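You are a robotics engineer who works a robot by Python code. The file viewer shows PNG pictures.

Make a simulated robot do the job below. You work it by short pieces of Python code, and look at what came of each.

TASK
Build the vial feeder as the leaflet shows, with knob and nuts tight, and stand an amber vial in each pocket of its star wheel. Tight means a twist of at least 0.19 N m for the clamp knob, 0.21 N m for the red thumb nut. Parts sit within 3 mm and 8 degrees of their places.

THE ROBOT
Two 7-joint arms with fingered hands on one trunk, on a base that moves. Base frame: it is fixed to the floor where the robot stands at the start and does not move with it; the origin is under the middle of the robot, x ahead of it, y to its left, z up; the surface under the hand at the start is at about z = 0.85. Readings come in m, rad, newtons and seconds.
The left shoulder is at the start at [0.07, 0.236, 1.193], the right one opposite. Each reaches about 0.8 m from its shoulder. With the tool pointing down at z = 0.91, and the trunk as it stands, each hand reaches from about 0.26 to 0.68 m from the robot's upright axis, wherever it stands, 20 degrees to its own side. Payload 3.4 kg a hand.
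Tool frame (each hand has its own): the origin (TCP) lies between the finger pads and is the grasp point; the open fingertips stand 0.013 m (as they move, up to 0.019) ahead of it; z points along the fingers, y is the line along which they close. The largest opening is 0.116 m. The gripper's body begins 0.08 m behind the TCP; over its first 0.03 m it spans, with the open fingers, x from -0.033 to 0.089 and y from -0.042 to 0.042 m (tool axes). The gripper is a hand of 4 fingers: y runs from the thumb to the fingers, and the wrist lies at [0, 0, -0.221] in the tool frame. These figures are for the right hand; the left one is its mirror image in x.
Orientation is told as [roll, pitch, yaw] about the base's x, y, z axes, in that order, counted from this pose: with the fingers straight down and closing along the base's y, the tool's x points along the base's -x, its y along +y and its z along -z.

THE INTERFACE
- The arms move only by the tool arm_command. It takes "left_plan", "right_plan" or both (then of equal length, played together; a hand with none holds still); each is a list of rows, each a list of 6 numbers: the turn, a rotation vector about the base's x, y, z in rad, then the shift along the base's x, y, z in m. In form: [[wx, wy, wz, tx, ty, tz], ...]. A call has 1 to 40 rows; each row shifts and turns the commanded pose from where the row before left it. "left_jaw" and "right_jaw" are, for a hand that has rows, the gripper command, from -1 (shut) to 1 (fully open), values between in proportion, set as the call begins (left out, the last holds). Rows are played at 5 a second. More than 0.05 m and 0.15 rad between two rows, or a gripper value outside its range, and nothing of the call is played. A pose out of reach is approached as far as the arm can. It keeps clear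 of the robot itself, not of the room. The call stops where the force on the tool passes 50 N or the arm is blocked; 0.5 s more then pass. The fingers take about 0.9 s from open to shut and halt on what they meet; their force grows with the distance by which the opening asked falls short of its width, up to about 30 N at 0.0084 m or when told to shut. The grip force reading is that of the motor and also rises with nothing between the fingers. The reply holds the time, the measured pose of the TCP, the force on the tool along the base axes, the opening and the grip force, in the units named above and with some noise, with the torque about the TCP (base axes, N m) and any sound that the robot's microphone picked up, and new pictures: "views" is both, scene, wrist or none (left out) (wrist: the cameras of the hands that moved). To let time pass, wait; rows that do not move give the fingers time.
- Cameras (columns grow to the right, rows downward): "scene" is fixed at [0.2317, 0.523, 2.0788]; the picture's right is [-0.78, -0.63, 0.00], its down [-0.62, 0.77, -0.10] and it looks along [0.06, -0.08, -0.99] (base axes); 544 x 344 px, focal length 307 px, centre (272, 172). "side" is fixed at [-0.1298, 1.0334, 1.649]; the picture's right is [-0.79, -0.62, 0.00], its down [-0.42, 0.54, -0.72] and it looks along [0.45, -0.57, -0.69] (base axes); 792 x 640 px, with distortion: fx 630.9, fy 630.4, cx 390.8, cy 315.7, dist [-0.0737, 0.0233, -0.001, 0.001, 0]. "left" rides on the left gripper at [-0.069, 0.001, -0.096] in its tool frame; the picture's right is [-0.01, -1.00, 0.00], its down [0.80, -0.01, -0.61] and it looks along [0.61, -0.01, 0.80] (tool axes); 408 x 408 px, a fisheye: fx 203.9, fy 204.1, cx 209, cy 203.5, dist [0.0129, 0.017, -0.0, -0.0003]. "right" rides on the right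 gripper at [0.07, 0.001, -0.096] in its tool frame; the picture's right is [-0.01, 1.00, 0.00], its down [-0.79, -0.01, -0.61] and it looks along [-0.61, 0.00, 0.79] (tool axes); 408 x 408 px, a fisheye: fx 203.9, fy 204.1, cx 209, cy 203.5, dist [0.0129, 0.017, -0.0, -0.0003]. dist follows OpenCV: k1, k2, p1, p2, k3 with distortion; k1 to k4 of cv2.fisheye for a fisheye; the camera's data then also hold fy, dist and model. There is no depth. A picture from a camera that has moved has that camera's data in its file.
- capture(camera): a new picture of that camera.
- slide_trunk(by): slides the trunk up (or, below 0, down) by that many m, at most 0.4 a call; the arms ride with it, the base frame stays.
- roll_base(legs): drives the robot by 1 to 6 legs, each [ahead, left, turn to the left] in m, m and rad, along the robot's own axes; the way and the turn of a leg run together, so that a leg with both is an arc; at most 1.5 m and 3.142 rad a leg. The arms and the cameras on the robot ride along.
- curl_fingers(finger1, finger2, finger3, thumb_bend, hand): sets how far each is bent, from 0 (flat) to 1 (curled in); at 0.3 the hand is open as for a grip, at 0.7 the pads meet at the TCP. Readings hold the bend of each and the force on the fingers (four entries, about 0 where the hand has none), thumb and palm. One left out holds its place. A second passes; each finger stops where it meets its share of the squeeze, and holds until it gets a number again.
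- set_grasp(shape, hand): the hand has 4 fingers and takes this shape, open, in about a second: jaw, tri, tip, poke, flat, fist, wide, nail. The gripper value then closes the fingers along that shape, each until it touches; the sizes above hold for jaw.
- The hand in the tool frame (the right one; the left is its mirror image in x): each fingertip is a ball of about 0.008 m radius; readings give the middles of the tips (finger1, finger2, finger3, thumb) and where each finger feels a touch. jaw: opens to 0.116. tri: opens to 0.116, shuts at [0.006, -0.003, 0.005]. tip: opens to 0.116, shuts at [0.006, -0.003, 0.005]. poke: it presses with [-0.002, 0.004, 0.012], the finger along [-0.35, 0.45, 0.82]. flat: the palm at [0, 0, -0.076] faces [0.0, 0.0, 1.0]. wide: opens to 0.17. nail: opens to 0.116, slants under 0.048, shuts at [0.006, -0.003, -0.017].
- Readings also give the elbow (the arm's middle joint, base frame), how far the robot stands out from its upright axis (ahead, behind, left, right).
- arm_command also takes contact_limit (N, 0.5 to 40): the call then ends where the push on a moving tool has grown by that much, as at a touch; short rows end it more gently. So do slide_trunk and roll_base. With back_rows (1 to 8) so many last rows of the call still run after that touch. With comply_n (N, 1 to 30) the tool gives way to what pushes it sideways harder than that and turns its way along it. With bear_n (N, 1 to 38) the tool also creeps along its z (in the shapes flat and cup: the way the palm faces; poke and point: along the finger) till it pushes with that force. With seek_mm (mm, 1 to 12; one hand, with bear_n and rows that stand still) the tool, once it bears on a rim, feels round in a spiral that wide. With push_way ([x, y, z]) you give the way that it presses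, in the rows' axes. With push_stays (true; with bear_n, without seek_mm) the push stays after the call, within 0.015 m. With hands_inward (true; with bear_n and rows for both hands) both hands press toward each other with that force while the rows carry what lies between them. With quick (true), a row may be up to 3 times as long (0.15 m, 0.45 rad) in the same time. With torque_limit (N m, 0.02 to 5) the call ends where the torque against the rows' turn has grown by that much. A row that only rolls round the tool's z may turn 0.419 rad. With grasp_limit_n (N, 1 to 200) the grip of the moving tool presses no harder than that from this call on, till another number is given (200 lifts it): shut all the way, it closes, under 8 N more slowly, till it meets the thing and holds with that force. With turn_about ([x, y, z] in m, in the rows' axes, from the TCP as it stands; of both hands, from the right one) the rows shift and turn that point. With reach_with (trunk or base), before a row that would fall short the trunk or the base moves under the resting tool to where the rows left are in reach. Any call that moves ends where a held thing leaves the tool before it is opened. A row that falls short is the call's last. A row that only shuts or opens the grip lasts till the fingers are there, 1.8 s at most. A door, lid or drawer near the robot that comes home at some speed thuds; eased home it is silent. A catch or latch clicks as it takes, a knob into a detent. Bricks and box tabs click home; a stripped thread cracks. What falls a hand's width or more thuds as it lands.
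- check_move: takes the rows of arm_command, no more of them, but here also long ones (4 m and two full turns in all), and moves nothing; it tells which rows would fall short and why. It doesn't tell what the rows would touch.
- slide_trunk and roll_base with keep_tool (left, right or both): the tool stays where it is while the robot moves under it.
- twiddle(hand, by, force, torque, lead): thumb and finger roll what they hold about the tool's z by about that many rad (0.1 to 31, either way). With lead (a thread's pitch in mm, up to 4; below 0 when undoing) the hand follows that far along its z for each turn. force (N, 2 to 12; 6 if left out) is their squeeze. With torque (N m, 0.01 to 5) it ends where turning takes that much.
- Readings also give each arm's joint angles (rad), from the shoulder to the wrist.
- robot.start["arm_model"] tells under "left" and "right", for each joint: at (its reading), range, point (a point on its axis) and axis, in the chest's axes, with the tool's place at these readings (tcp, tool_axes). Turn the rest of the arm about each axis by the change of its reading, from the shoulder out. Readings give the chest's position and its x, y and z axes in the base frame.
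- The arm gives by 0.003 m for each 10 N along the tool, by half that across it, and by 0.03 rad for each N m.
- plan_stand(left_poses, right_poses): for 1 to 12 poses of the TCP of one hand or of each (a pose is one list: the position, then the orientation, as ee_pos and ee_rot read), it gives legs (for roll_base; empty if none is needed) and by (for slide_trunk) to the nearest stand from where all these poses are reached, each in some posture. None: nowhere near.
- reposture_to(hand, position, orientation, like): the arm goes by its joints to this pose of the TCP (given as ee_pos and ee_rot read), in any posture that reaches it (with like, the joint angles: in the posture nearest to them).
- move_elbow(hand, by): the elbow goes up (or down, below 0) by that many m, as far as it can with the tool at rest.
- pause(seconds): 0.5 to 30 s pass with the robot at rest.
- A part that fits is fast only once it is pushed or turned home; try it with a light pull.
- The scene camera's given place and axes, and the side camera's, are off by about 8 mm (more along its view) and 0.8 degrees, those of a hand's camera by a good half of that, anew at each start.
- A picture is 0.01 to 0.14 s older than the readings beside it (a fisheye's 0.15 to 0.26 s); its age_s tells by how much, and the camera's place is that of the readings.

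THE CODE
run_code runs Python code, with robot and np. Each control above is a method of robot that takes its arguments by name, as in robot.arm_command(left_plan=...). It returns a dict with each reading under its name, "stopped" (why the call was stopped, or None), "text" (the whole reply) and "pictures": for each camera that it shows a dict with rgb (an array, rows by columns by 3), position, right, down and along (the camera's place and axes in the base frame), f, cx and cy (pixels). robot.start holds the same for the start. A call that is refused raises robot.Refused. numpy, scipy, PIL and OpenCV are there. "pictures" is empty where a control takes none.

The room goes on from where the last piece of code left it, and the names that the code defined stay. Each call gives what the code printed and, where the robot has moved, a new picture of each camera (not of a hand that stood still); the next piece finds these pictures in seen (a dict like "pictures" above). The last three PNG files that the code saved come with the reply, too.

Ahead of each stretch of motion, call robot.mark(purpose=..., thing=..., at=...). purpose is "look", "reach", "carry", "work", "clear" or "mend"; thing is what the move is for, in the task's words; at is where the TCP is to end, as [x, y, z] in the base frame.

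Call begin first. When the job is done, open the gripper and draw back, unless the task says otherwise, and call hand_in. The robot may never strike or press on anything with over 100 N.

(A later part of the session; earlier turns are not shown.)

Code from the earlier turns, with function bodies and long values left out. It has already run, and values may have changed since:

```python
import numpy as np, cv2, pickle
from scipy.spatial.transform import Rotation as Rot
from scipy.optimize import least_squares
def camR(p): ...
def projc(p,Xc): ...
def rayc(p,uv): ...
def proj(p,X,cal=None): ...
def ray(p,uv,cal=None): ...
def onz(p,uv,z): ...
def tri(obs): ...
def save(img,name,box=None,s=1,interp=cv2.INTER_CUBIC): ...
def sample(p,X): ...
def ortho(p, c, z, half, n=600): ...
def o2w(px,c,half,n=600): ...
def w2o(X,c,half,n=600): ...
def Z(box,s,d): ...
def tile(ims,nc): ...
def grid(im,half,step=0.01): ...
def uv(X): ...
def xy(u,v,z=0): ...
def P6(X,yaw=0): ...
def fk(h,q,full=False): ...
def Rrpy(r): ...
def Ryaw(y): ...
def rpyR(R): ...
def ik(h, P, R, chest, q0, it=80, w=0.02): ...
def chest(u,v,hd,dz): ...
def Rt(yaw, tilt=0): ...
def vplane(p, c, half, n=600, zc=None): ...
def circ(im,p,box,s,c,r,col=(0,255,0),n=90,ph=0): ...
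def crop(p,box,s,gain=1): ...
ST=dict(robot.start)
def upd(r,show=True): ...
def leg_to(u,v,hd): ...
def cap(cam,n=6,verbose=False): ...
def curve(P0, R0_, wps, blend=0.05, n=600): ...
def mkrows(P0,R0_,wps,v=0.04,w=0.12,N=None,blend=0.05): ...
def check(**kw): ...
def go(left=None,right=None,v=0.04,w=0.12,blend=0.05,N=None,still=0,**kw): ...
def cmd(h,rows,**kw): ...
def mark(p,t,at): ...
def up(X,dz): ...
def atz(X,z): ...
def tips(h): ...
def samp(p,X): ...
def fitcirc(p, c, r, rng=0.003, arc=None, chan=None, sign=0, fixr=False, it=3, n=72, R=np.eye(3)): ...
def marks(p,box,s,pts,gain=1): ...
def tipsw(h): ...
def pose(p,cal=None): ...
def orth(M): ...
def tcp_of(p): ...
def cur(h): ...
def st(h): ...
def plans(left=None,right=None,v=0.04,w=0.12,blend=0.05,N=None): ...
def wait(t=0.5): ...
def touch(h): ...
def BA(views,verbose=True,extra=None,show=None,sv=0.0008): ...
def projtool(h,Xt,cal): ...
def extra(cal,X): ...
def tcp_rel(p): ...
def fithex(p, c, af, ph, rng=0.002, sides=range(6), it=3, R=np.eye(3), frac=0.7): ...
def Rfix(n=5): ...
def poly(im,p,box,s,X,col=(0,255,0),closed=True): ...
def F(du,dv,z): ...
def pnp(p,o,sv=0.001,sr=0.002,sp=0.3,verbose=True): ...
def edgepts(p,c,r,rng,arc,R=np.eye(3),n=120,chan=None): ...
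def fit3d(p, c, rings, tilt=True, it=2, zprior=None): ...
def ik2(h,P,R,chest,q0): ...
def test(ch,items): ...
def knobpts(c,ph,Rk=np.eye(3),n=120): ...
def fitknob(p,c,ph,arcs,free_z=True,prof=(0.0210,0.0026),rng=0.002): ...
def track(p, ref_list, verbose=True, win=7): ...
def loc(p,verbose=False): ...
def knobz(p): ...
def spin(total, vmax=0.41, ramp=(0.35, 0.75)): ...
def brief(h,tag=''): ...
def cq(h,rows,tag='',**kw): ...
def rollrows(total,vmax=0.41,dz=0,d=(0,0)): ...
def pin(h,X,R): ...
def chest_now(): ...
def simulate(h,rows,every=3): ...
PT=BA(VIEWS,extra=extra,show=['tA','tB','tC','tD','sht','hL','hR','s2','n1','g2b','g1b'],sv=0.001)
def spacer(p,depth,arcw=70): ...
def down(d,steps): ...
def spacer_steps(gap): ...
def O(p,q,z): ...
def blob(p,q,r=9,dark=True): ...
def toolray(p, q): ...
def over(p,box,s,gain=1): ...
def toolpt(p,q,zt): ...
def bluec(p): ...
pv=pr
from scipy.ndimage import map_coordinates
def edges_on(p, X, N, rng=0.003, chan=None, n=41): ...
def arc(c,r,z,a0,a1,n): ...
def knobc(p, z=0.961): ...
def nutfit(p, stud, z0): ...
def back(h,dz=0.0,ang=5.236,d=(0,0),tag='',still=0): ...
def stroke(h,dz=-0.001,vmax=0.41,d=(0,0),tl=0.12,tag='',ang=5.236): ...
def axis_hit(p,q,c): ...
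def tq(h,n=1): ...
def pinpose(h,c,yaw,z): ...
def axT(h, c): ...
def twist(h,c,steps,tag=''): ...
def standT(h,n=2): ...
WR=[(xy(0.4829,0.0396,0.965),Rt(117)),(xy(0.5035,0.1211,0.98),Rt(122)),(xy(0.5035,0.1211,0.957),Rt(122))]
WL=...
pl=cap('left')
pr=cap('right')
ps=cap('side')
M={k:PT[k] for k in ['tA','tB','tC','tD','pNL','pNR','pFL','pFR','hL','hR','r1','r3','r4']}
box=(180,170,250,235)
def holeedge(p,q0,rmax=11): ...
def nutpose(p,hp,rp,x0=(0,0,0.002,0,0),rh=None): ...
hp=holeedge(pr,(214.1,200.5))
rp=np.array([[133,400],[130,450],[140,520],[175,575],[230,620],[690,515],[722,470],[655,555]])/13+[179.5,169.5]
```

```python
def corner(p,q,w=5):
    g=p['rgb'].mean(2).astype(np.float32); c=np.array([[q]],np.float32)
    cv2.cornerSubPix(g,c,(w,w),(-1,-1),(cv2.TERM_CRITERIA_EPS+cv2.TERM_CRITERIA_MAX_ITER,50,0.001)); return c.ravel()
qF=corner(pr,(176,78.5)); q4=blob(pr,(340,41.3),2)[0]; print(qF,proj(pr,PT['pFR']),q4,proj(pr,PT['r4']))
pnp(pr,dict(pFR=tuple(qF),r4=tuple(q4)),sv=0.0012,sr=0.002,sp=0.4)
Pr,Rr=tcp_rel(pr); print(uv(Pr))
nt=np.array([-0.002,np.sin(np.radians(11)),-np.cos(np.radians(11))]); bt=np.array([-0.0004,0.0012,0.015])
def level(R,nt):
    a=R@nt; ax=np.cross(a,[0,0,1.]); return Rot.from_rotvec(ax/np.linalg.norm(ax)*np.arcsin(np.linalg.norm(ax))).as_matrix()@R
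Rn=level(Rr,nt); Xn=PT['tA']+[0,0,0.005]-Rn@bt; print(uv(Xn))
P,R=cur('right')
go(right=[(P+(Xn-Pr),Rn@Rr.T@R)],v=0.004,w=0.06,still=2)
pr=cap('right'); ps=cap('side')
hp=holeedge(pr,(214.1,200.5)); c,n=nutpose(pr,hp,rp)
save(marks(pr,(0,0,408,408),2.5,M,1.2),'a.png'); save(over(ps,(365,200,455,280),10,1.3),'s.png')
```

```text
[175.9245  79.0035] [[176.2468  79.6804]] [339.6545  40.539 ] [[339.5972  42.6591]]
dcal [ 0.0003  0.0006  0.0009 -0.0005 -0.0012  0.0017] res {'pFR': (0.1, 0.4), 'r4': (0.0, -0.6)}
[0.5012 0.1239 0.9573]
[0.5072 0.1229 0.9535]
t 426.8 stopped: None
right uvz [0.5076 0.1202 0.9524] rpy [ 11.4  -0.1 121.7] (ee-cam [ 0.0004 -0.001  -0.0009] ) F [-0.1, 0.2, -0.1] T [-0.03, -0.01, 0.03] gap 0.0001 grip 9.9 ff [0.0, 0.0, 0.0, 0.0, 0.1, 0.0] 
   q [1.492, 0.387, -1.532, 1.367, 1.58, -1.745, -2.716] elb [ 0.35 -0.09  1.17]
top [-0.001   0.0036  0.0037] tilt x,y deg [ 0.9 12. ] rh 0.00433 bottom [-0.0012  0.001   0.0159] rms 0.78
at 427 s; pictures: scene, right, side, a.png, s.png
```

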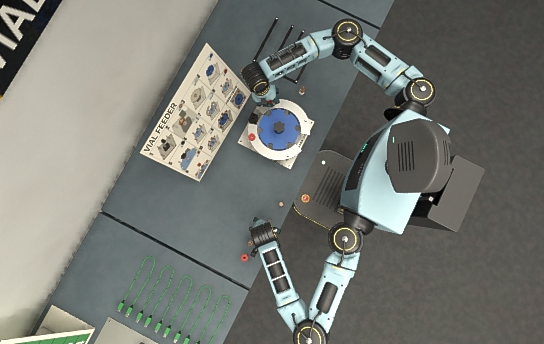

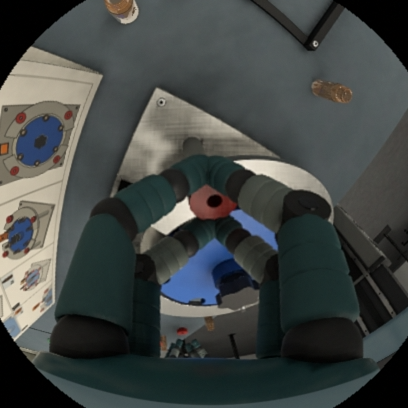

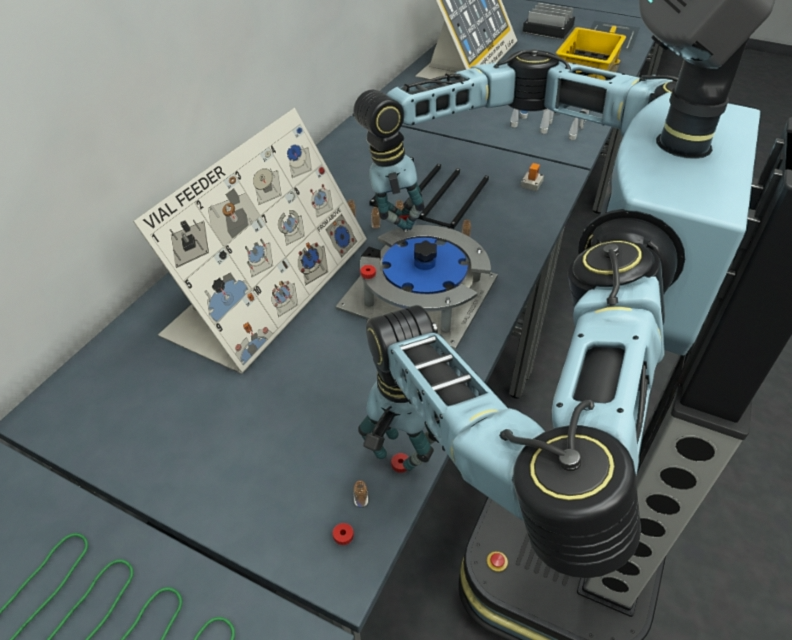

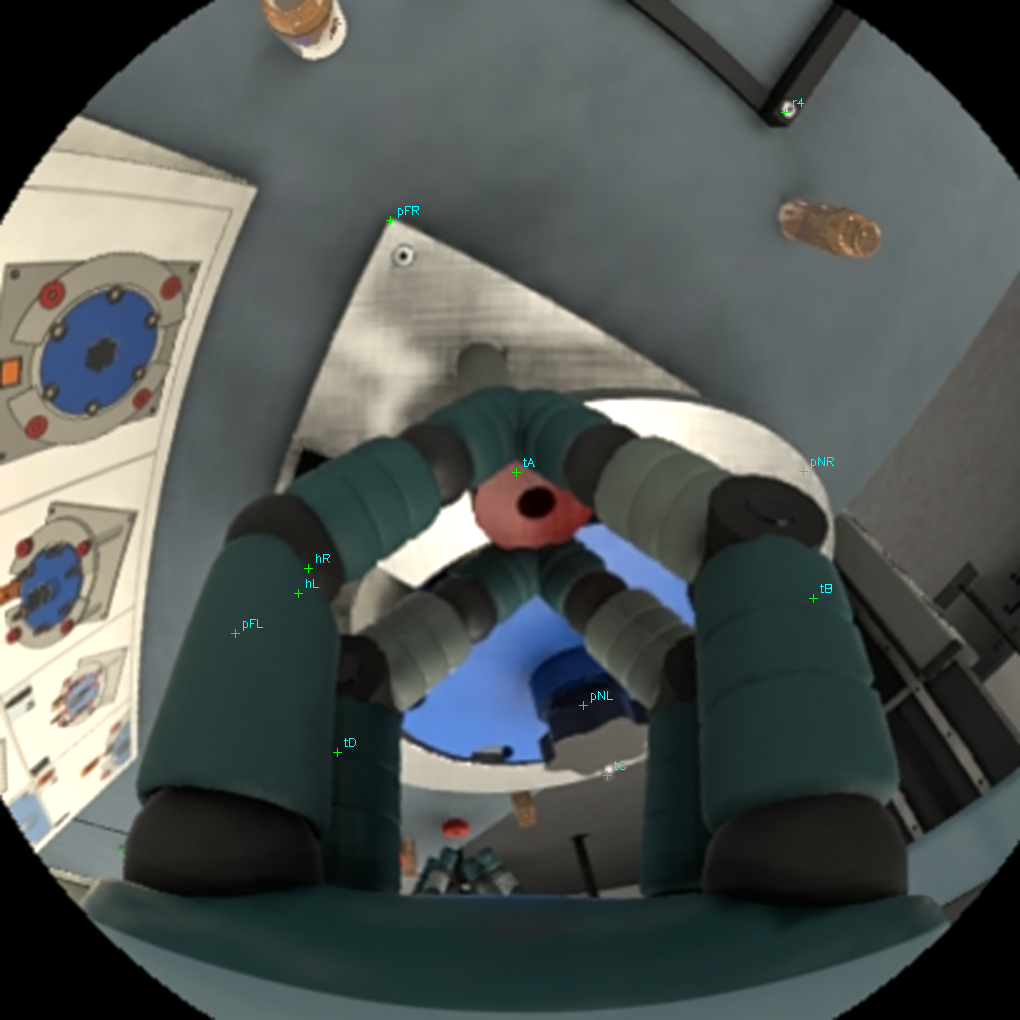

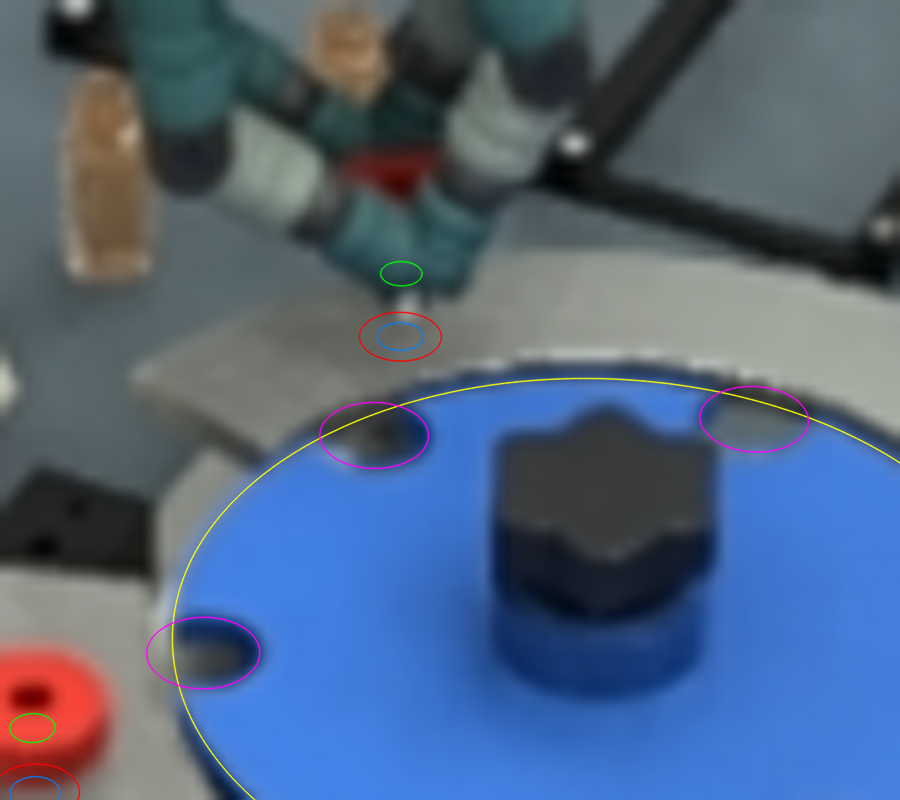

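```python
qF=corner(pr,(156,87.5)); q4=blob(pr,(315,43.3),2)[0]; print(qF,proj(pr,PT['pFR']),q4,proj(pr,PT['r4']))
pnp(pr,dict(pFR=tuple(qF),r4=tuple(q4)),sv=0.0012,sr=0.002,sp=0.5)
Pr,Rr=tcp_rel(pr); print(uv(Pr))
bt=np.array([-0.0005,0.001,0.015])
print('bottom-stud',uv(Pr+Rr@bt)-uv(PT['tA']))
box=(140,70,230,170); im=marks(pr,box,9,M); circ(im,pr,box,9,PT['bA'],0.008,(255,0,0))
box2=(295,25,335,65); box3=(225,290,265,330)
save(np.hstack([im,np.vstack([marks(pr,box2,11,M),marks(pr,box3,11,M),np.zeros((20,440,3),np.uint8)])]),'a.png')
b=blob(ps,(404.5,217.7),3)[0]; print(b,[ (z,(O(ps,b,z)-uv(PT['tA'])).round(4)) for z in (0.949,0.951)])
```

```text
[156.122   86.9054] [[156.3131  88.2255]] [315.1963  42.3196] [[314.0694  45.0555]]
dcal [-0.0002  0.0004  0.0019 -0.001  -0.0011  0.0009] res {'pFR': (0.0, 0.4), 'r4': (0.2, -0.9)}
[0.5068 0.1215 0.9511]
bottom-stud [-0.0003 -0.0012  0.0026]
[404.3824 216.6711] [(0.949, array([ 0.0077, -0.0124,  0.015 ])), (0.951, array([ 0.0065, -0.0097,  0.017 ]))]
at 427 s; pictures: a.png
```

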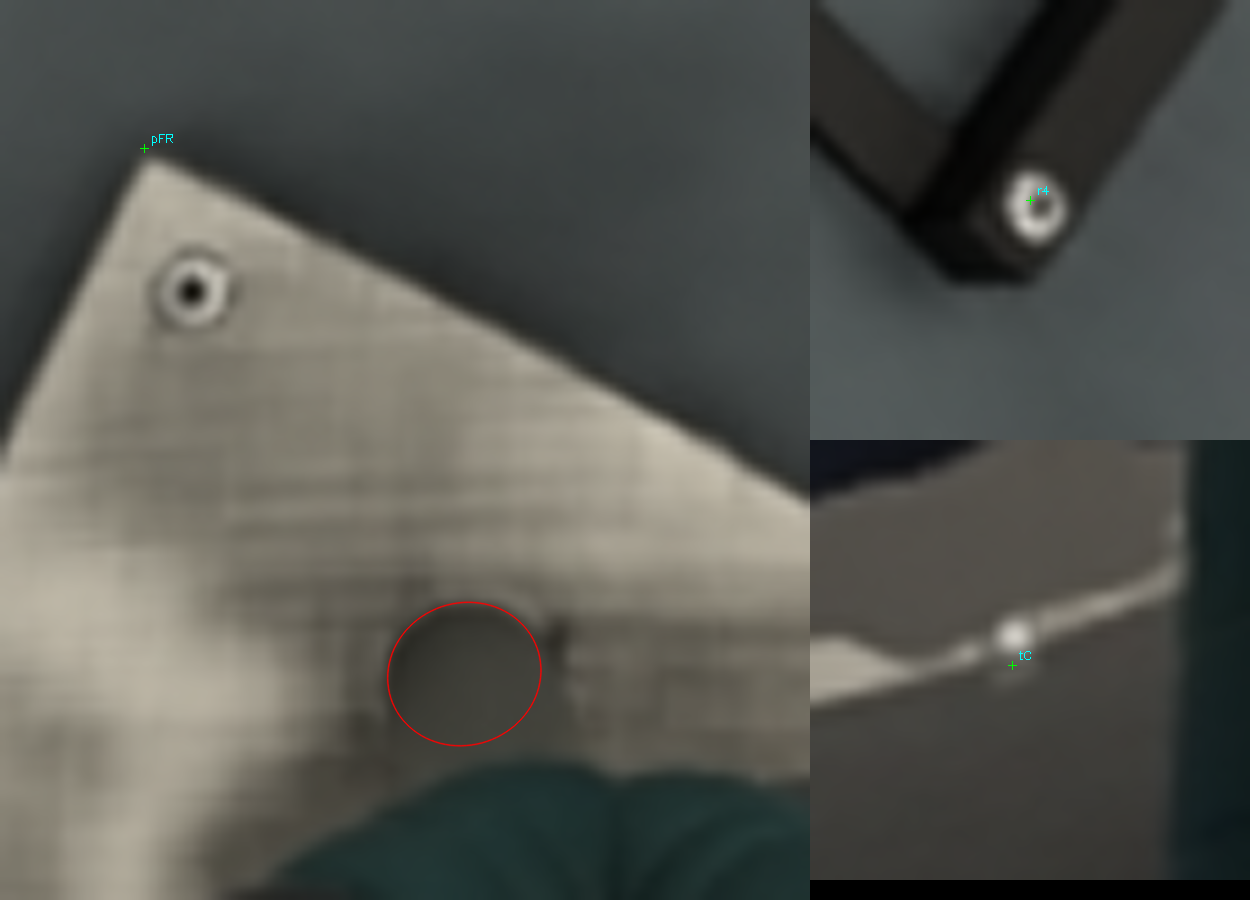

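```python
b=blob(pv,(207,163),8)[0]; hp0=holeedge(pv,b,9); P0,R0=tcp_of(pv); print(uv(P0))
z0=P0[2]-0.8644
c0,n0=nutpose(pv,hp0,[],x0=(0,0,z0,0,0)); print('z0',z0)
X,N=arc(np.ravel(onz(pv,b,0.8644)),0.014,0.8644,0,350,36); q,s,G=edges_on(pv,X,N,chan=(1,-0.5,-0.5),rng=0.002); print((s*1000).round(1))
pnp(pr,dict(pFR=(156.1,86.8),r4=(315.1,43.4),tC=(243.2,311.3)),sv=0.0012,sr=0.002,sp=0.4)
Pr,Rr=tcp_rel(pr); print(uv(Pr),'bottom-stud',uv(Pr+Rr@bt)-uv(PT['tA']))
box=(385,200,425,240); im=crop(ps,box,22,1.5)
top=Pr+Rr@np.array([-0.0005,0.0036,0.003]); circ(im,ps,box,22,top,0.014); circ(im,ps,box,22,top,0.0043); circ(im,ps,box,22,PT['tA'],0.004,(255,255,0))
for t in tips('right'):
    q=proj(ps,Pr+Rr@t)[0]; cv2.circle(im,tuple(((q+0.5-box[:2])*22).astype(int)),int(22*0.008*631/1.33),(0,255,255),1)
save(im,'a.png')
```

```text
[0.482  0.0396 0.9122]
top [ 0.0011 -0.0011  0.0475] tilt x,y deg [1.3 0.5] rh 0.00405 bottom [ 0.0008 -0.0012  0.06  ] rms 0.57
z0 0.047787018667950654
[-0.  -0.1 -0.2 -0.2 -0.4 -0.4 -0.4 -0.5 -0.5 -0.4 -0.2 -0.5 -0.5 -0.4 -0.4 -0.4 -0.5 -0.4 -0.7 -0.4 -0.5 -0.3 -0.2 -0.   0.2  0.6  0.8  0.2  0.4 -0.1  0.
  0.   0.2  0.4 -0.1 -0. ]
dcal [-0.0001  0.0002  0.0021  0.0004 -0.0004  0.    ] res {'pFR': (0.1, -0.0), 'r4': (-0.0, -0.2), 'tC': (-0.0, 0.3)}
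[0.5068 0.1213 0.9507] bottom-stud [-0.0004 -0.0015  0.0022]
at 427 s; pictures: a.png
```

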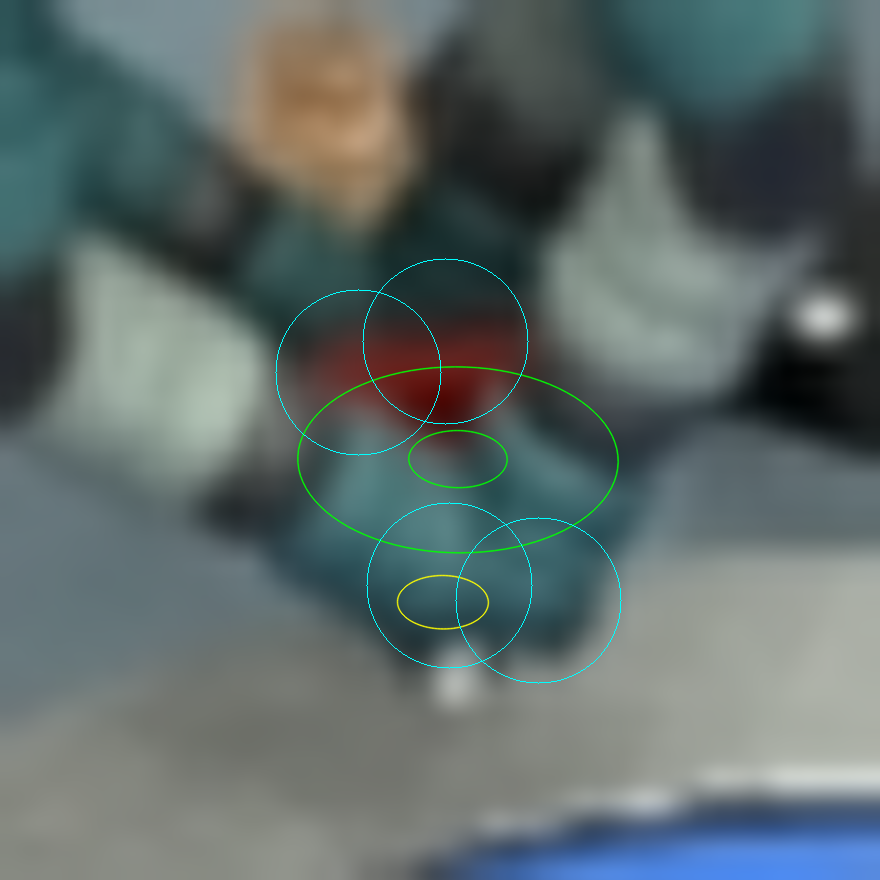

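```python
r=cq('right',down(xy(-0.0003,0.0023),[0.0005,0.001,0.001,0.001,0.001,0.001,0.001,0.001,0.001,0.001]),contact_limit=1.8)
wait(0.5); st('right'); print(ST['right_mean force'],tips('right'))
pr=cap('right'); hp=holeedge(pr,blob(pr,(213,201),10)[0]); c,n=nutpose(pr,hp,[])
P,R=cur('right'); print('axis in world',uv(R@n).round(3),'top',uv(P+R@c)-uv(PT['tA']))
ps=cap('side'); box=(385,200,425,240); im=crop(ps,box,18,1.5); circ(im,ps,box,18,PT['tA']+[0,0,0.0105],0.0043);circ(im,ps,box,18,PT['tA']+[0,0,0.0105],0.014)
save(np.hstack([im,crop(pr,(180,170,240,230),12,1.4)]),'a.png')
```

```text
t 428.9 stop stopped in row 8 (right hand): the force on the tool changed by as muc z 0.9476 q7 -2.714 F [-1.7, 1.6, -0.8] T [-0.03, 0.02, -0.02] gap 0.0001 grip 8.8 ff [0.0, 0.0, 0.1, 0.1, 0.0, 0.1] 
   {'stopped in row 8 (right hand)': "the force on the tool changed by as much as was asked; the commanded pose now lies on the row's line, as far along as the tool got"}
right uvz [0.5085 0.1249 0.949 ] rpy [-6.8  8.9 -7.3] (ee-cam [-0.0018 -0.002  -0.0014] ) F [-2.2, 0.2, -0.3] T [0.0, 0.0, 0.01] gap 0.0001 grip 10.4 ff [0.1, 0.0, 0.0, 0.0, 0.0, 0.1] 
   q [1.484, 0.38, -1.532, 1.36, 1.573, -1.74, -2.716] elb [ 0.35 -0.09  1.17]
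[-2.56, 1.5, -0.42] [[ 0.0184  0.0038  0.0025]
 [-0.0193  0.0073  0.0046]
 [-0.0185  0.0001  0.0015]
 [ 0.0189 -0.0043  0.004 ]]
top [ 0.0028  0.0038 -0.0008] tilt x,y deg [ 4.1 11. ] rh 0.00404 bottom [0.0019 0.0015 0.0115] rms 1.67
axis in world [ 0.044 -0.057  0.997] top [ 0.0034 -0.0005  0.0165]
at 429 s; pictures: scene, right, side, a.png
```

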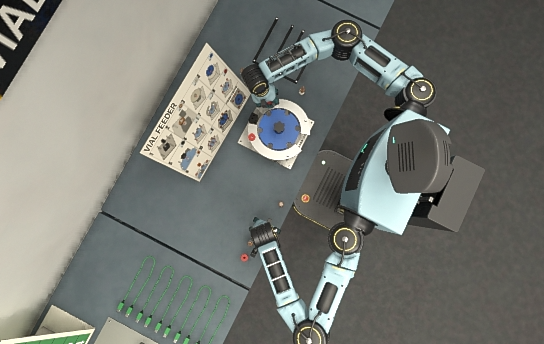

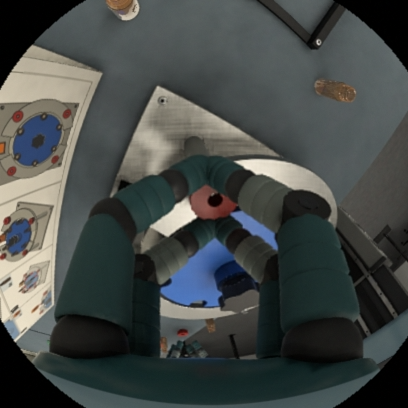

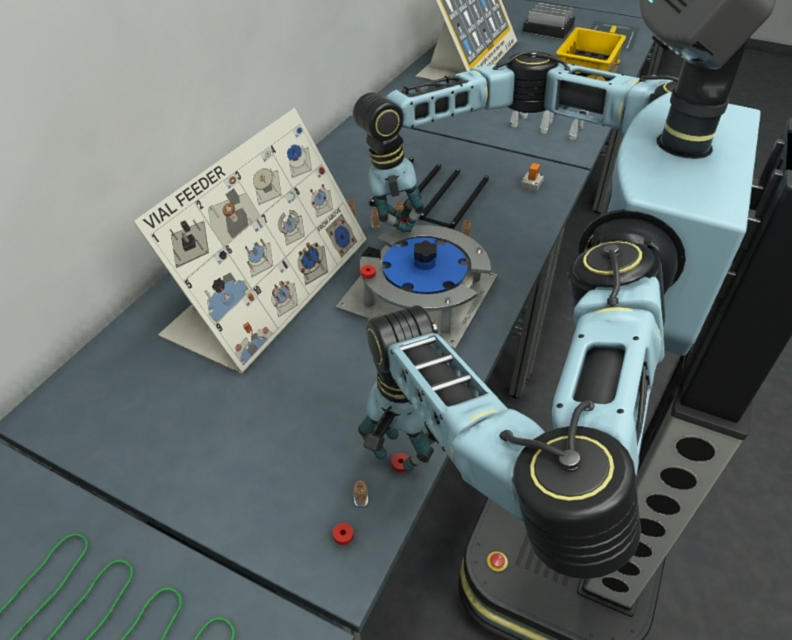

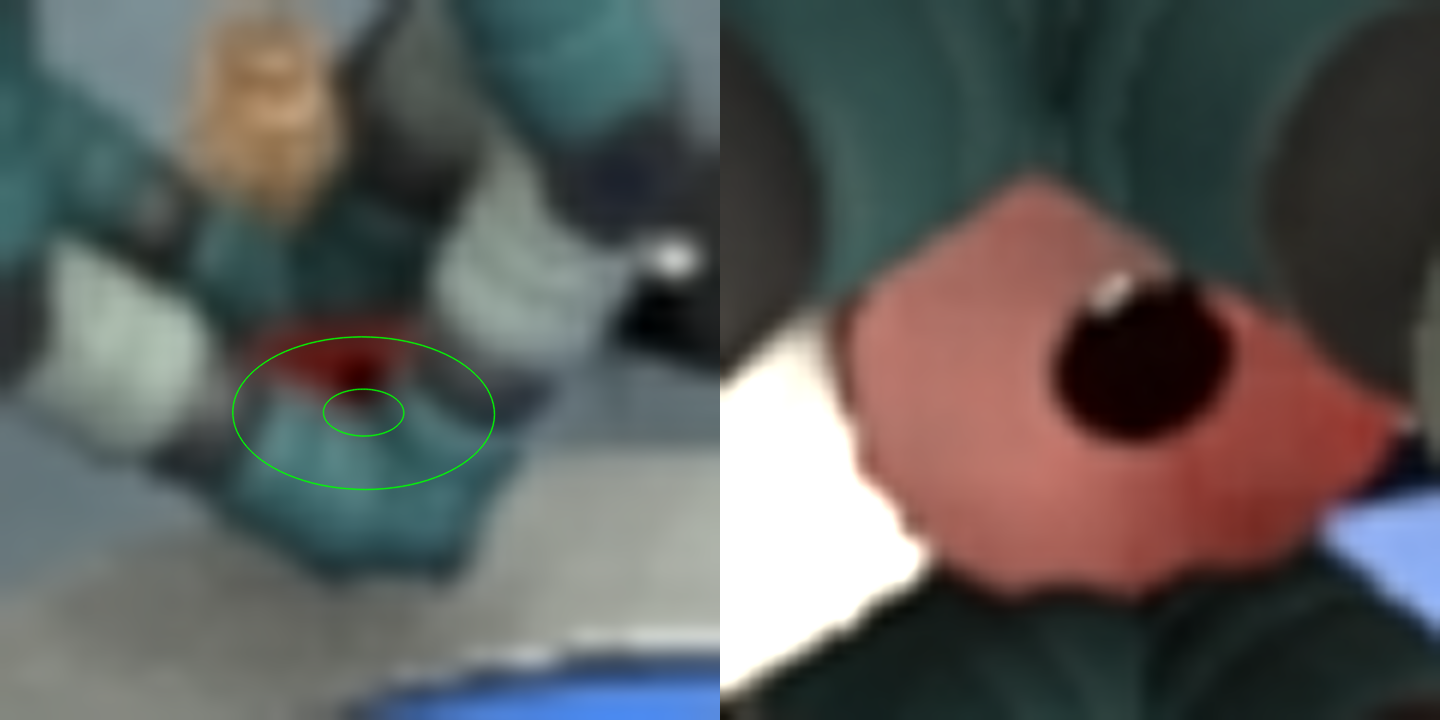

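```python
mark('work','red thumb nut',xy(0.5035,0.1211,0.945))
d=xy(-0.0008,0.0008)
r=cq('right',[[0,0,0,d[0],d[1],0]]+[[0]*6]*3,bear_n=2.5,push_way=[0,0,-1])
st('right'); print(ST['right_mean force'],tips('right'))
pr=cap('right'); hp=holeedge(pr,blob(pr,(213,201),10)[0]); c,n=nutpose(pr,hp,[])
P,R=cur('right'); print('axis in world',uv(R@n).round(3),'top',uv(P+R@c)-uv(PT['tA']))
ps=cap('side'); box=(385,200,425,240); im=crop(ps,box,18,1.5); circ(im,ps,box,18,PT['tA']+[0,0,0.012],0.0043);circ(im,ps,box,18,PT['tA']+[0,0,0.012],0.014)
save(np.hstack([im,crop(pr,(180,170,240,230),12,1.4)]),'a.png')
```

```text
t 430.9 stop  z 0.9461 q7 -2.714 F [-0.6, 1.2, 3.8] T [-0.03, -0.03, 0.02] gap 0.0001 grip 10.0 ff [0.1, 0.1, 0.1, 0.1, 0.0, 0.0] 
right uvz [0.5077 0.1252 0.9457] rpy [-7.   8.8 -7.2] (ee-cam [-0.0008 -0.0022  0.0004] ) F [-0.6, 1.2, 3.8] T [-0.03, -0.03, 0.02] gap 0.0001 grip 10.0 ff [0.1, 0.1, 0.1, 0.1, 0.0, 0.0] 
   q [1.48, 0.379, -1.534, 1.36, 1.567, -1.737, -2.714] elb [ 0.35 -0.09  1.17]
[-1.06, 0.35, 1.0] [[ 0.0189  0.0058  0.0029]
 [-0.0193  0.0073  0.0046]
 [-0.0199 -0.0001  0.0031]
 [ 0.0189 -0.0035  0.004 ]]
top [0.0004 0.0041 0.0017] tilt x,y deg [-0.8  9.2] rh 0.0042 bottom [0.0006 0.0021 0.014 ] rms 0.43
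axis in world [0.024 0.034 0.999] top [0.0007 0.0015 0.0108]
at 431 s; pictures: scene, side, a.png
```

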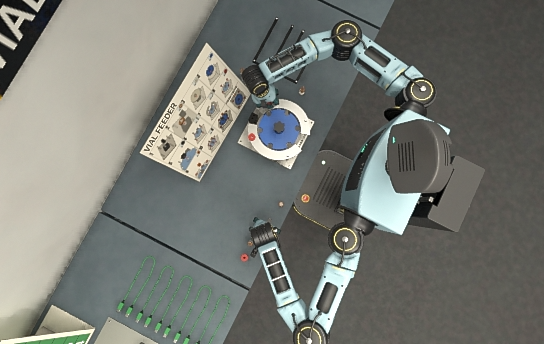

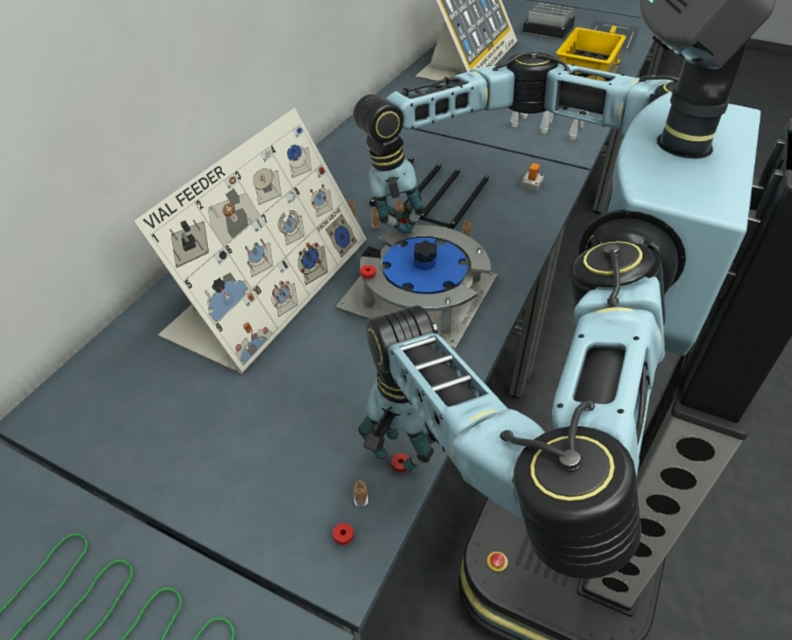

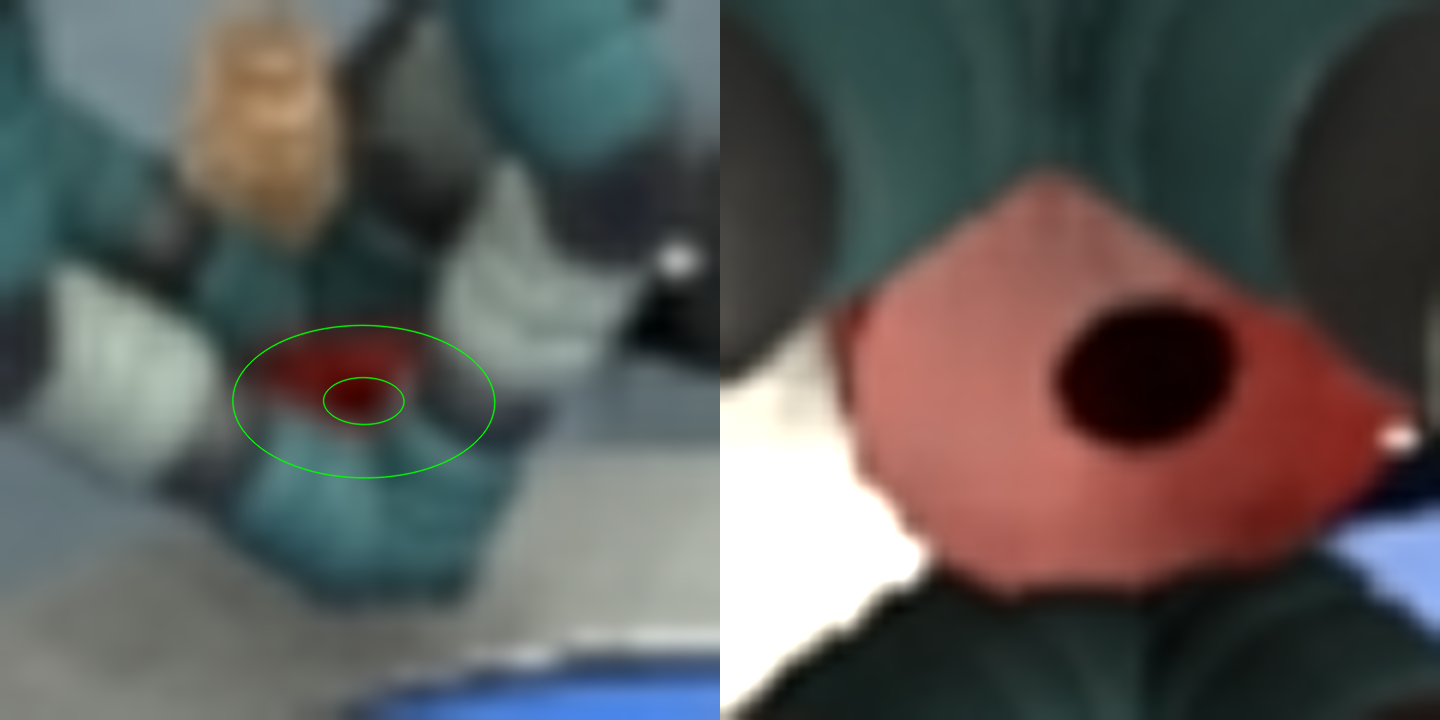

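```python
P,R=cur('right'); off=R@np.array([0.0002,0.0041,0.002]); print(uv(off))
rows=[[0,0,-a,0,0,0] for a in [0.06,0.12]+[0.148]*18+[0.1,0.05]]
r=cq('right',rows,bear_n=2.5,push_way=[0,0,-1],turn_about=[float(x) for x in off],torque_limit=0.12)
st('right'); print(tips('right'))
pr=cap('right'); hp=holeedge(pr,blob(pr,(213,201),10)[0]); c,n=nutpose(pr,hp,[])
P,R=cur('right'); print('axis in world',uv(R@n).round(3),'top',uv(P+R@c)-uv(PT['tA']))
save(crop(pr,(180,170,240,230),12,1.4),'a.png')
```

```text
[-0.0036 -0.0025 -0.0012]
 t 435.8 stop  z 0.9459 q7 0.403 F [1.4, -2.4, 1.3] T [-0.02, -0.01, 0.02] gap 0.0001 grip 9.8 ff [0.1, 0.1, 0.0, 0.1, 0.0, 0.1] 
right uvz [0.5012 0.117  0.946 ] rpy [  -6.9    8.6 -178.7] (ee-cam [-0.001  -0.     -0.0001] ) F [1.4, -2.4, 1.3] T [-0.02, -0.01, 0.02] gap 0.0001 grip 9.8 ff [0.1, 0.1, 0.0, 0.1, 0.0, 0.1] 
   q [1.29, 0.696, -1.337, 1.843, 1.302, -1.492, 0.403] elb [ 0.31 -0.17  1.14]
[[ 0.0194  0.0039  0.0028]
 [-0.0193  0.0073  0.0046]
 [-0.0195  0.001   0.004 ]
 [ 0.0183 -0.0038  0.0037]]
top [0.0005 0.0041 0.001 ] tilt x,y deg [ 0.5 11.1] rh 0.00425 bottom [0.0004 0.0017 0.0133] rms 0.72
axis in world [-0.007  0.002  1.   ] top [ 0.0005 -0.001   0.0117]
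at 436 s; pictures: scene, right, side, a.png
```

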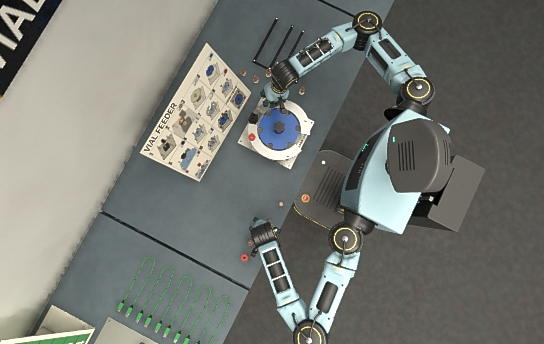

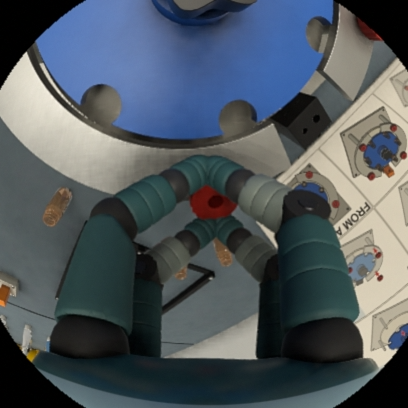

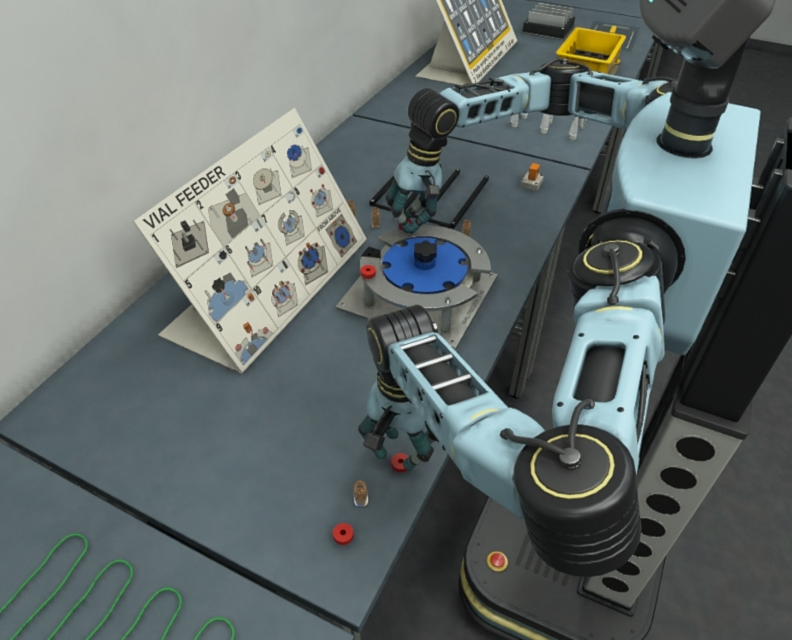

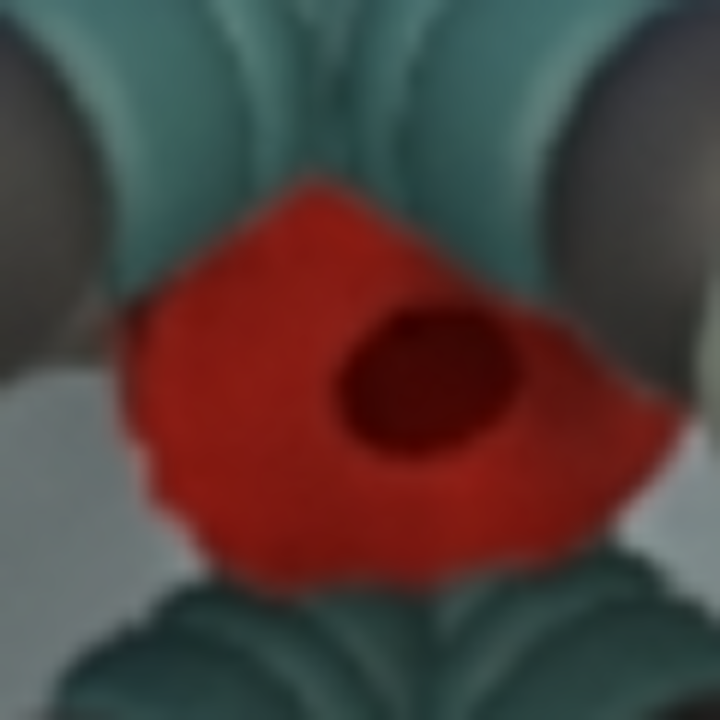

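```python
P,R=cur('right'); yaw=np.degrees(np.arctan2(*( uv(-R[:,0])[[1,0]]))); print(yaw)
SA=PT['tA']*[1,1,0]
rows=plans(right=[(SA+[0,0,0.9448],Rt(yaw))],v=0.003,w=0.08)['right_plan']
r=cq('right',[[0]*6]+list(rows)+rollrows(np.radians(124-yaw))+[[0]*6]*2,jaw=-0.6)
st('right')
pr=cap('right'); b=blob(pr,(208,203),10)[0]; hp=holeedge(pr,b); c,n=nutpose(pr,hp,[],x0=(0,0,0,0,0)); print(b,toolpt(pr,b,0.0),axis_hit(pr,b,SA))
save(crop(pr,(155,150,255,250),8,1.4),'a.png')
```

```text
-49.648733741102944
Traceback (most recent call last):
  File "code139", line 4, in <module>
    r=cq('right',[[0]*6]+list(rows)+rollrows(np.radians(124-yaw))+[[0]*6]*2,jaw=-0.6)
  File "code57", line 9, in cq
    r=robot.arm_command(**{h+'_plan':[list(map(float,x)) for x in rows]},**kw); upd(r,False); brief(h,tag)
Refused: the rows must be a list of 1 to 40 entries
at 436 s; pictures: none, as the robot has not moved
```

```python
print(len(rows),np.round(rows,4)[:5],np.sum(rows,0)); print(uv(P),R.round(3),Rt(yaw).round(3), ST['right_ee_rot'])
```

```text
31 [[-0.0019 -0.001   0.0193  0.      0.     -0.    ]
 [-0.0057 -0.003   0.0578  0.      0.0001 -0.    ]
 [-0.0076 -0.0039  0.077   0.0001  0.0002 -0.    ]
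 [-0.0076 -0.0039  0.077   0.0001  0.0002 -0.    ]
 [-0.0076 -0.0039  0.077   0.0001  0.0002 -0.    ]] [-0.2199 -0.1141  2.2341  0.0015  0.0045 -0.0012]
[0.5012 0.117  0.946 ] [[-0.79   0.603  0.116]
 [ 0.614  0.774  0.155]
 [ 0.004  0.194 -0.981]] [[ 0.011 -1.     0.004]
 [-1.    -0.011 -0.   ]
 [ 0.    -0.004 -1.   ]] [0.195, 0.004, -0.663]
at 436 s; pictures: none, as the robot has not moved
```

```python
R0=np.diag([-1.,1,-1])
import types,builtins
used={}
def names(co):
    s=set(co.co_names)
    for c_ in co.co_consts:
        if isinstance(c_,types.CodeType): s|=names(c_)
    return s
for nm,f in list(globals().items()):
    if isinstance(f,types.FunctionType) and f.__code__.co_filename.startswith('code'):
        for g_ in names(f.__code__):
            if g_ in globals() and not isinstance(globals()[g_],(types.ModuleType,types.FunctionType,type)): used.setdefault(g_,[]).append(nm)
for g_,v_ in used.items(): print(g_,type(globals()[g_]).__name__,np.shape(globals()[g_]) if isinstance(globals()[g_],np.ndarray) else '',v_[:6])
print(Rt(-49.6).round(3)); st('right')
```

```text
robot Robot  ['cap', 'cur', 'wait', 'cq']
CAL dict  ['pose', 'tcp_rel', 'pnp']
items list  ['Z', 'extra', 'upd', 'track']
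ZFIX dict  ['extra']
TOOLOBS list  ['extra']
GROUPS list  ['extra']
V ndarray (3,) ['uv', 'xy', 'F']
U ndarray (3,) ['uv', 'xy', 'F']
TH float64  ['chest', 'Rt', 'st', 'leg_to', 'f']
ST dict  ['test', 'upd', 'st', 'leg_to', 'cur', 'touch']
MS dict  ['cur']
MOUNT dict  ['tcp_of', 'projtool', 'tcp_rel']
S0 dict  ['projtool']
x ndarray (2,) ['fithex', 'pnp', 'fit3d', 'ik2', 'fitknob', 'knobc']
S2 dict  ['Rfix']
C0 ndarray (3,) ['F', 'knobz', 'knobc']
PT dict  ['pnp', 'track', 'over', 'nutfit']
r_ float  ['pnp', 'fit3d', 'ik2', 'fitknob', 'track', 'blob']
AM dict  ['ik2']
REF dict  ['loc']
KNOWN set  ['cq']
PIN dict  ['pin', 'spacer', 'pinpose', 'twist', 'standT']
SL float  ['spacer']
c_ ndarray (3,) ['knobc']
[[-0.79   0.613  0.   ]
 [ 0.613  0.79   0.   ]
 [ 0.     0.    -1.   ]]
right uvz [0.5012 0.117  0.946 ] rpy [ 11.2   0.2 -49.6] (ee-cam [-0.001  -0.     -0.0001] ) F [1.4, -2.4, 1.3] T [-0.02, -0.01, 0.02] gap 0.0001 grip 9.8 ff [0.1, 0.1, 0.0, 0.1, 0.0, 0.1] 
   q [1.29, 0.696, -1.337, 1.843, 1.302, -1.492, 0.403] elb [ 0.31 -0.17  1.14]
at 436 s; pictures: none, as the robot has not moved
```

```python
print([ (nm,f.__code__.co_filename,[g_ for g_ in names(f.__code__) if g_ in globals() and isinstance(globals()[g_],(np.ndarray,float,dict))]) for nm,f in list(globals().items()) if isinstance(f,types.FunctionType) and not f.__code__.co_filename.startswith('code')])
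rows=plans(right=[(SA+[0,0,0.9448],Rt(yaw))],v=0.003,w=0.08)['right_plan']; print(len(rows),np.sum(rows,0))
assert len(rows)<8
r=cq('right',[[0]*6]+list(rows)+rollrows(np.radians(124-yaw))+[[0]*6]*2,jaw=-0.6)
st('right')
pr=cap('right'); b=blob(pr,(208,203),10)[0]; hp=holeedge(pr,b); c,n=nutpose(pr,hp,[],x0=(0,0,0,0,0)); print(b,toolpt(pr,b,0.0),axis_hit(pr,b,SA))
save(crop(pr,(155,150,255,250),8,1.4),'a.png')
```

```text
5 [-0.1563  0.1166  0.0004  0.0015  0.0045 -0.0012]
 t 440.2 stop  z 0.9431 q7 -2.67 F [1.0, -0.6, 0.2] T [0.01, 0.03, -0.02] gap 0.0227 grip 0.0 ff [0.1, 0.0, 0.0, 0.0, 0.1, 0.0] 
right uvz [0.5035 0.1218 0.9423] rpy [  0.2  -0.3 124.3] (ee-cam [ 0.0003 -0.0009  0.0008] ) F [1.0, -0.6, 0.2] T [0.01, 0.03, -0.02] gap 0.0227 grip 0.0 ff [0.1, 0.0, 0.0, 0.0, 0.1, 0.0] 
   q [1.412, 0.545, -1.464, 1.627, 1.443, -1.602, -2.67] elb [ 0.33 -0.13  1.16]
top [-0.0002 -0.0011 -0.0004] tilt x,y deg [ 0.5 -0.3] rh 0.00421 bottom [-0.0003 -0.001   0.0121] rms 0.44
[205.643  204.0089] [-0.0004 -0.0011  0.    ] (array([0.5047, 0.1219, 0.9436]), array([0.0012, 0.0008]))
at 440 s; pictures: scene, right, side, a.png
```

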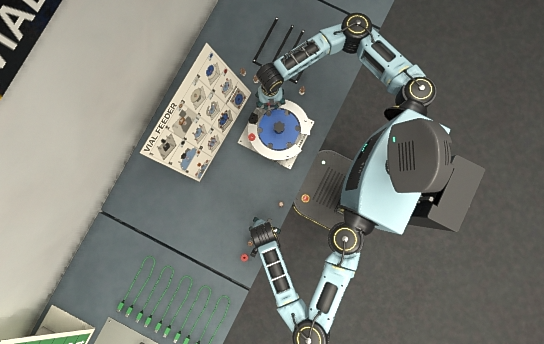

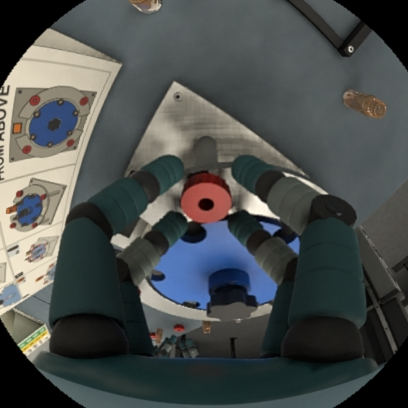

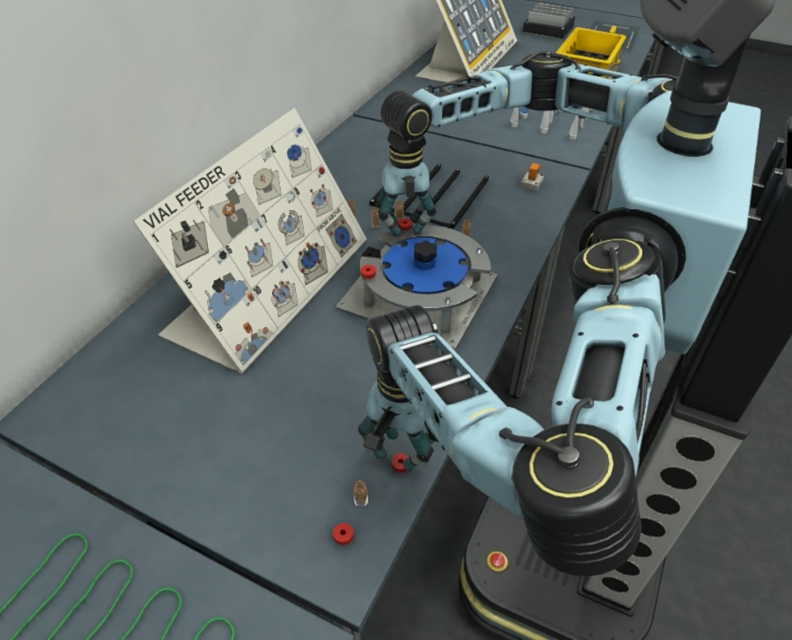

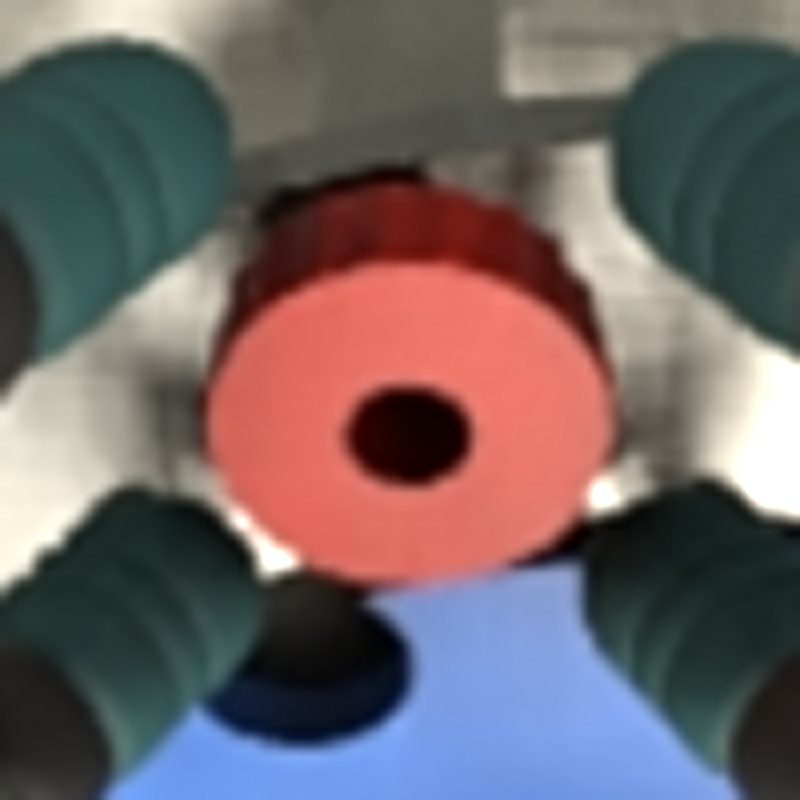

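```python
def rundown(h,n,d0=(0,0,0),tls=None,last_back=True):
    for i in range(n):
        rr=rollrows(-5.236)
        dd=list(d0) if i==0 else [0,0,0]
        r=cq(h,[[0,0,0]+[float(x) for x in dd]]+rr,'fwd%d'%i,jaw=-1,torque_limit=tls[i] if tls else 0.1,grasp_limit_n=12)
        if r['stopped']: return 'torque'
        if np.abs(ST[h+'_ft_force']).max()>6: return 'force'
        if i==n-1 and not last_back: return 'done'
        back(h,tag='%d'%i,still=1 if i==n-1 else 0)
        if max(ST[h+'_finger forces'])>1 or np.abs(ST[h+'_ft_force']).max()>2.5: return 'touch'
    return 'done'
mark('work','red thumb nut',xy(0.5035,0.1211,0.9435))
print(rundown('right',3,xy(0.0008,0.0005,0.0009)))
st('right')
pr=cap('right'); b=blob(pr,(208,201),10)[0]; print(b,toolpt(pr,b,0.002),axis_hit(pr,b,SA))
save(crop(pr,(155,150,255,250),8,1.4),'a.png')
```

```text
fwd0 t 443.9 stop  z 0.9418 q7 2.548 F [1.3, -5.4, -0.4] T [-0.05, 0.05, 0.04] gap 0.0018 grip 12.0 ff [10.3, 0.0, 0.0, 0.0, 0.1, 0.0] 
0 back t 448.7 stop  z 0.9435 q7 -2.67 F [0.1, -1.1, 0.0] T [-0.01, 0.02, 0.01] gap 0.02 grip 0.1 ff [0.0, 0.0, 0.0, 0.0, 0.1, 0.0] 
fwd1 t 452.9 stop  z 0.9415 q7 2.555 F [0.7, -2.9, -0.1] T [0.01, 0.0, 0.0] gap 0.0 grip 11.6 ff [21.3, 0.1, 0.1, 0.0, 0.0, 0.1] 
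1 back t 457.2 stop  z 0.9439 q7 -2.672 F [0.9, 0.9, 0.3] T [-0.05, -0.01, 0.02] gap 0.0212 grip 0.0 ff [0.1, 0.0, 0.1, 0.0, 0.1, 0.1] 
fwd2 t 461.6 stop  z 0.9427 q7 2.545 F [1.5, -3.3, -0.2] T [0.0, -0.01, 0.04] gap 0.0 grip 12.2 ff [0.1, 0.0, 0.0, 0.0, 0.0, 0.1] 
2 back t 466.2 stop  z 0.9445 q7 -2.665 F [0.2, 1.1, 0.2] T [-0.01, 0.02, 0.0] gap 0.0203 grip 0.0 ff [0.0, 0.1, 0.1, 0.0, 0.0, 0.1] 
done
right uvz [0.503  0.1229 0.945 ] rpy [ -0.1  -0.1 124.2] (ee-cam [ 0.0006 -0.0023 -0.0005] ) F [0.2, 1.1, 0.2] T [-0.01, 0.02, 0.0] gap 0.0203 grip 0.0 ff [0.0, 0.1, 0.1, 0.0, 0.0, 0.1] 
   q [1.424, 0.543, -1.471, 1.627, 1.447, -1.6, -2.665] elb [ 0.33 -0.13  1.16]
[208.1644 197.9899] [0.0022 0.0003 0.002 ] (array([0.5037, 0.1213, 0.9424]), array([0.0002, 0.0001]))
at 466 s; pictures: scene, side, a.png
```

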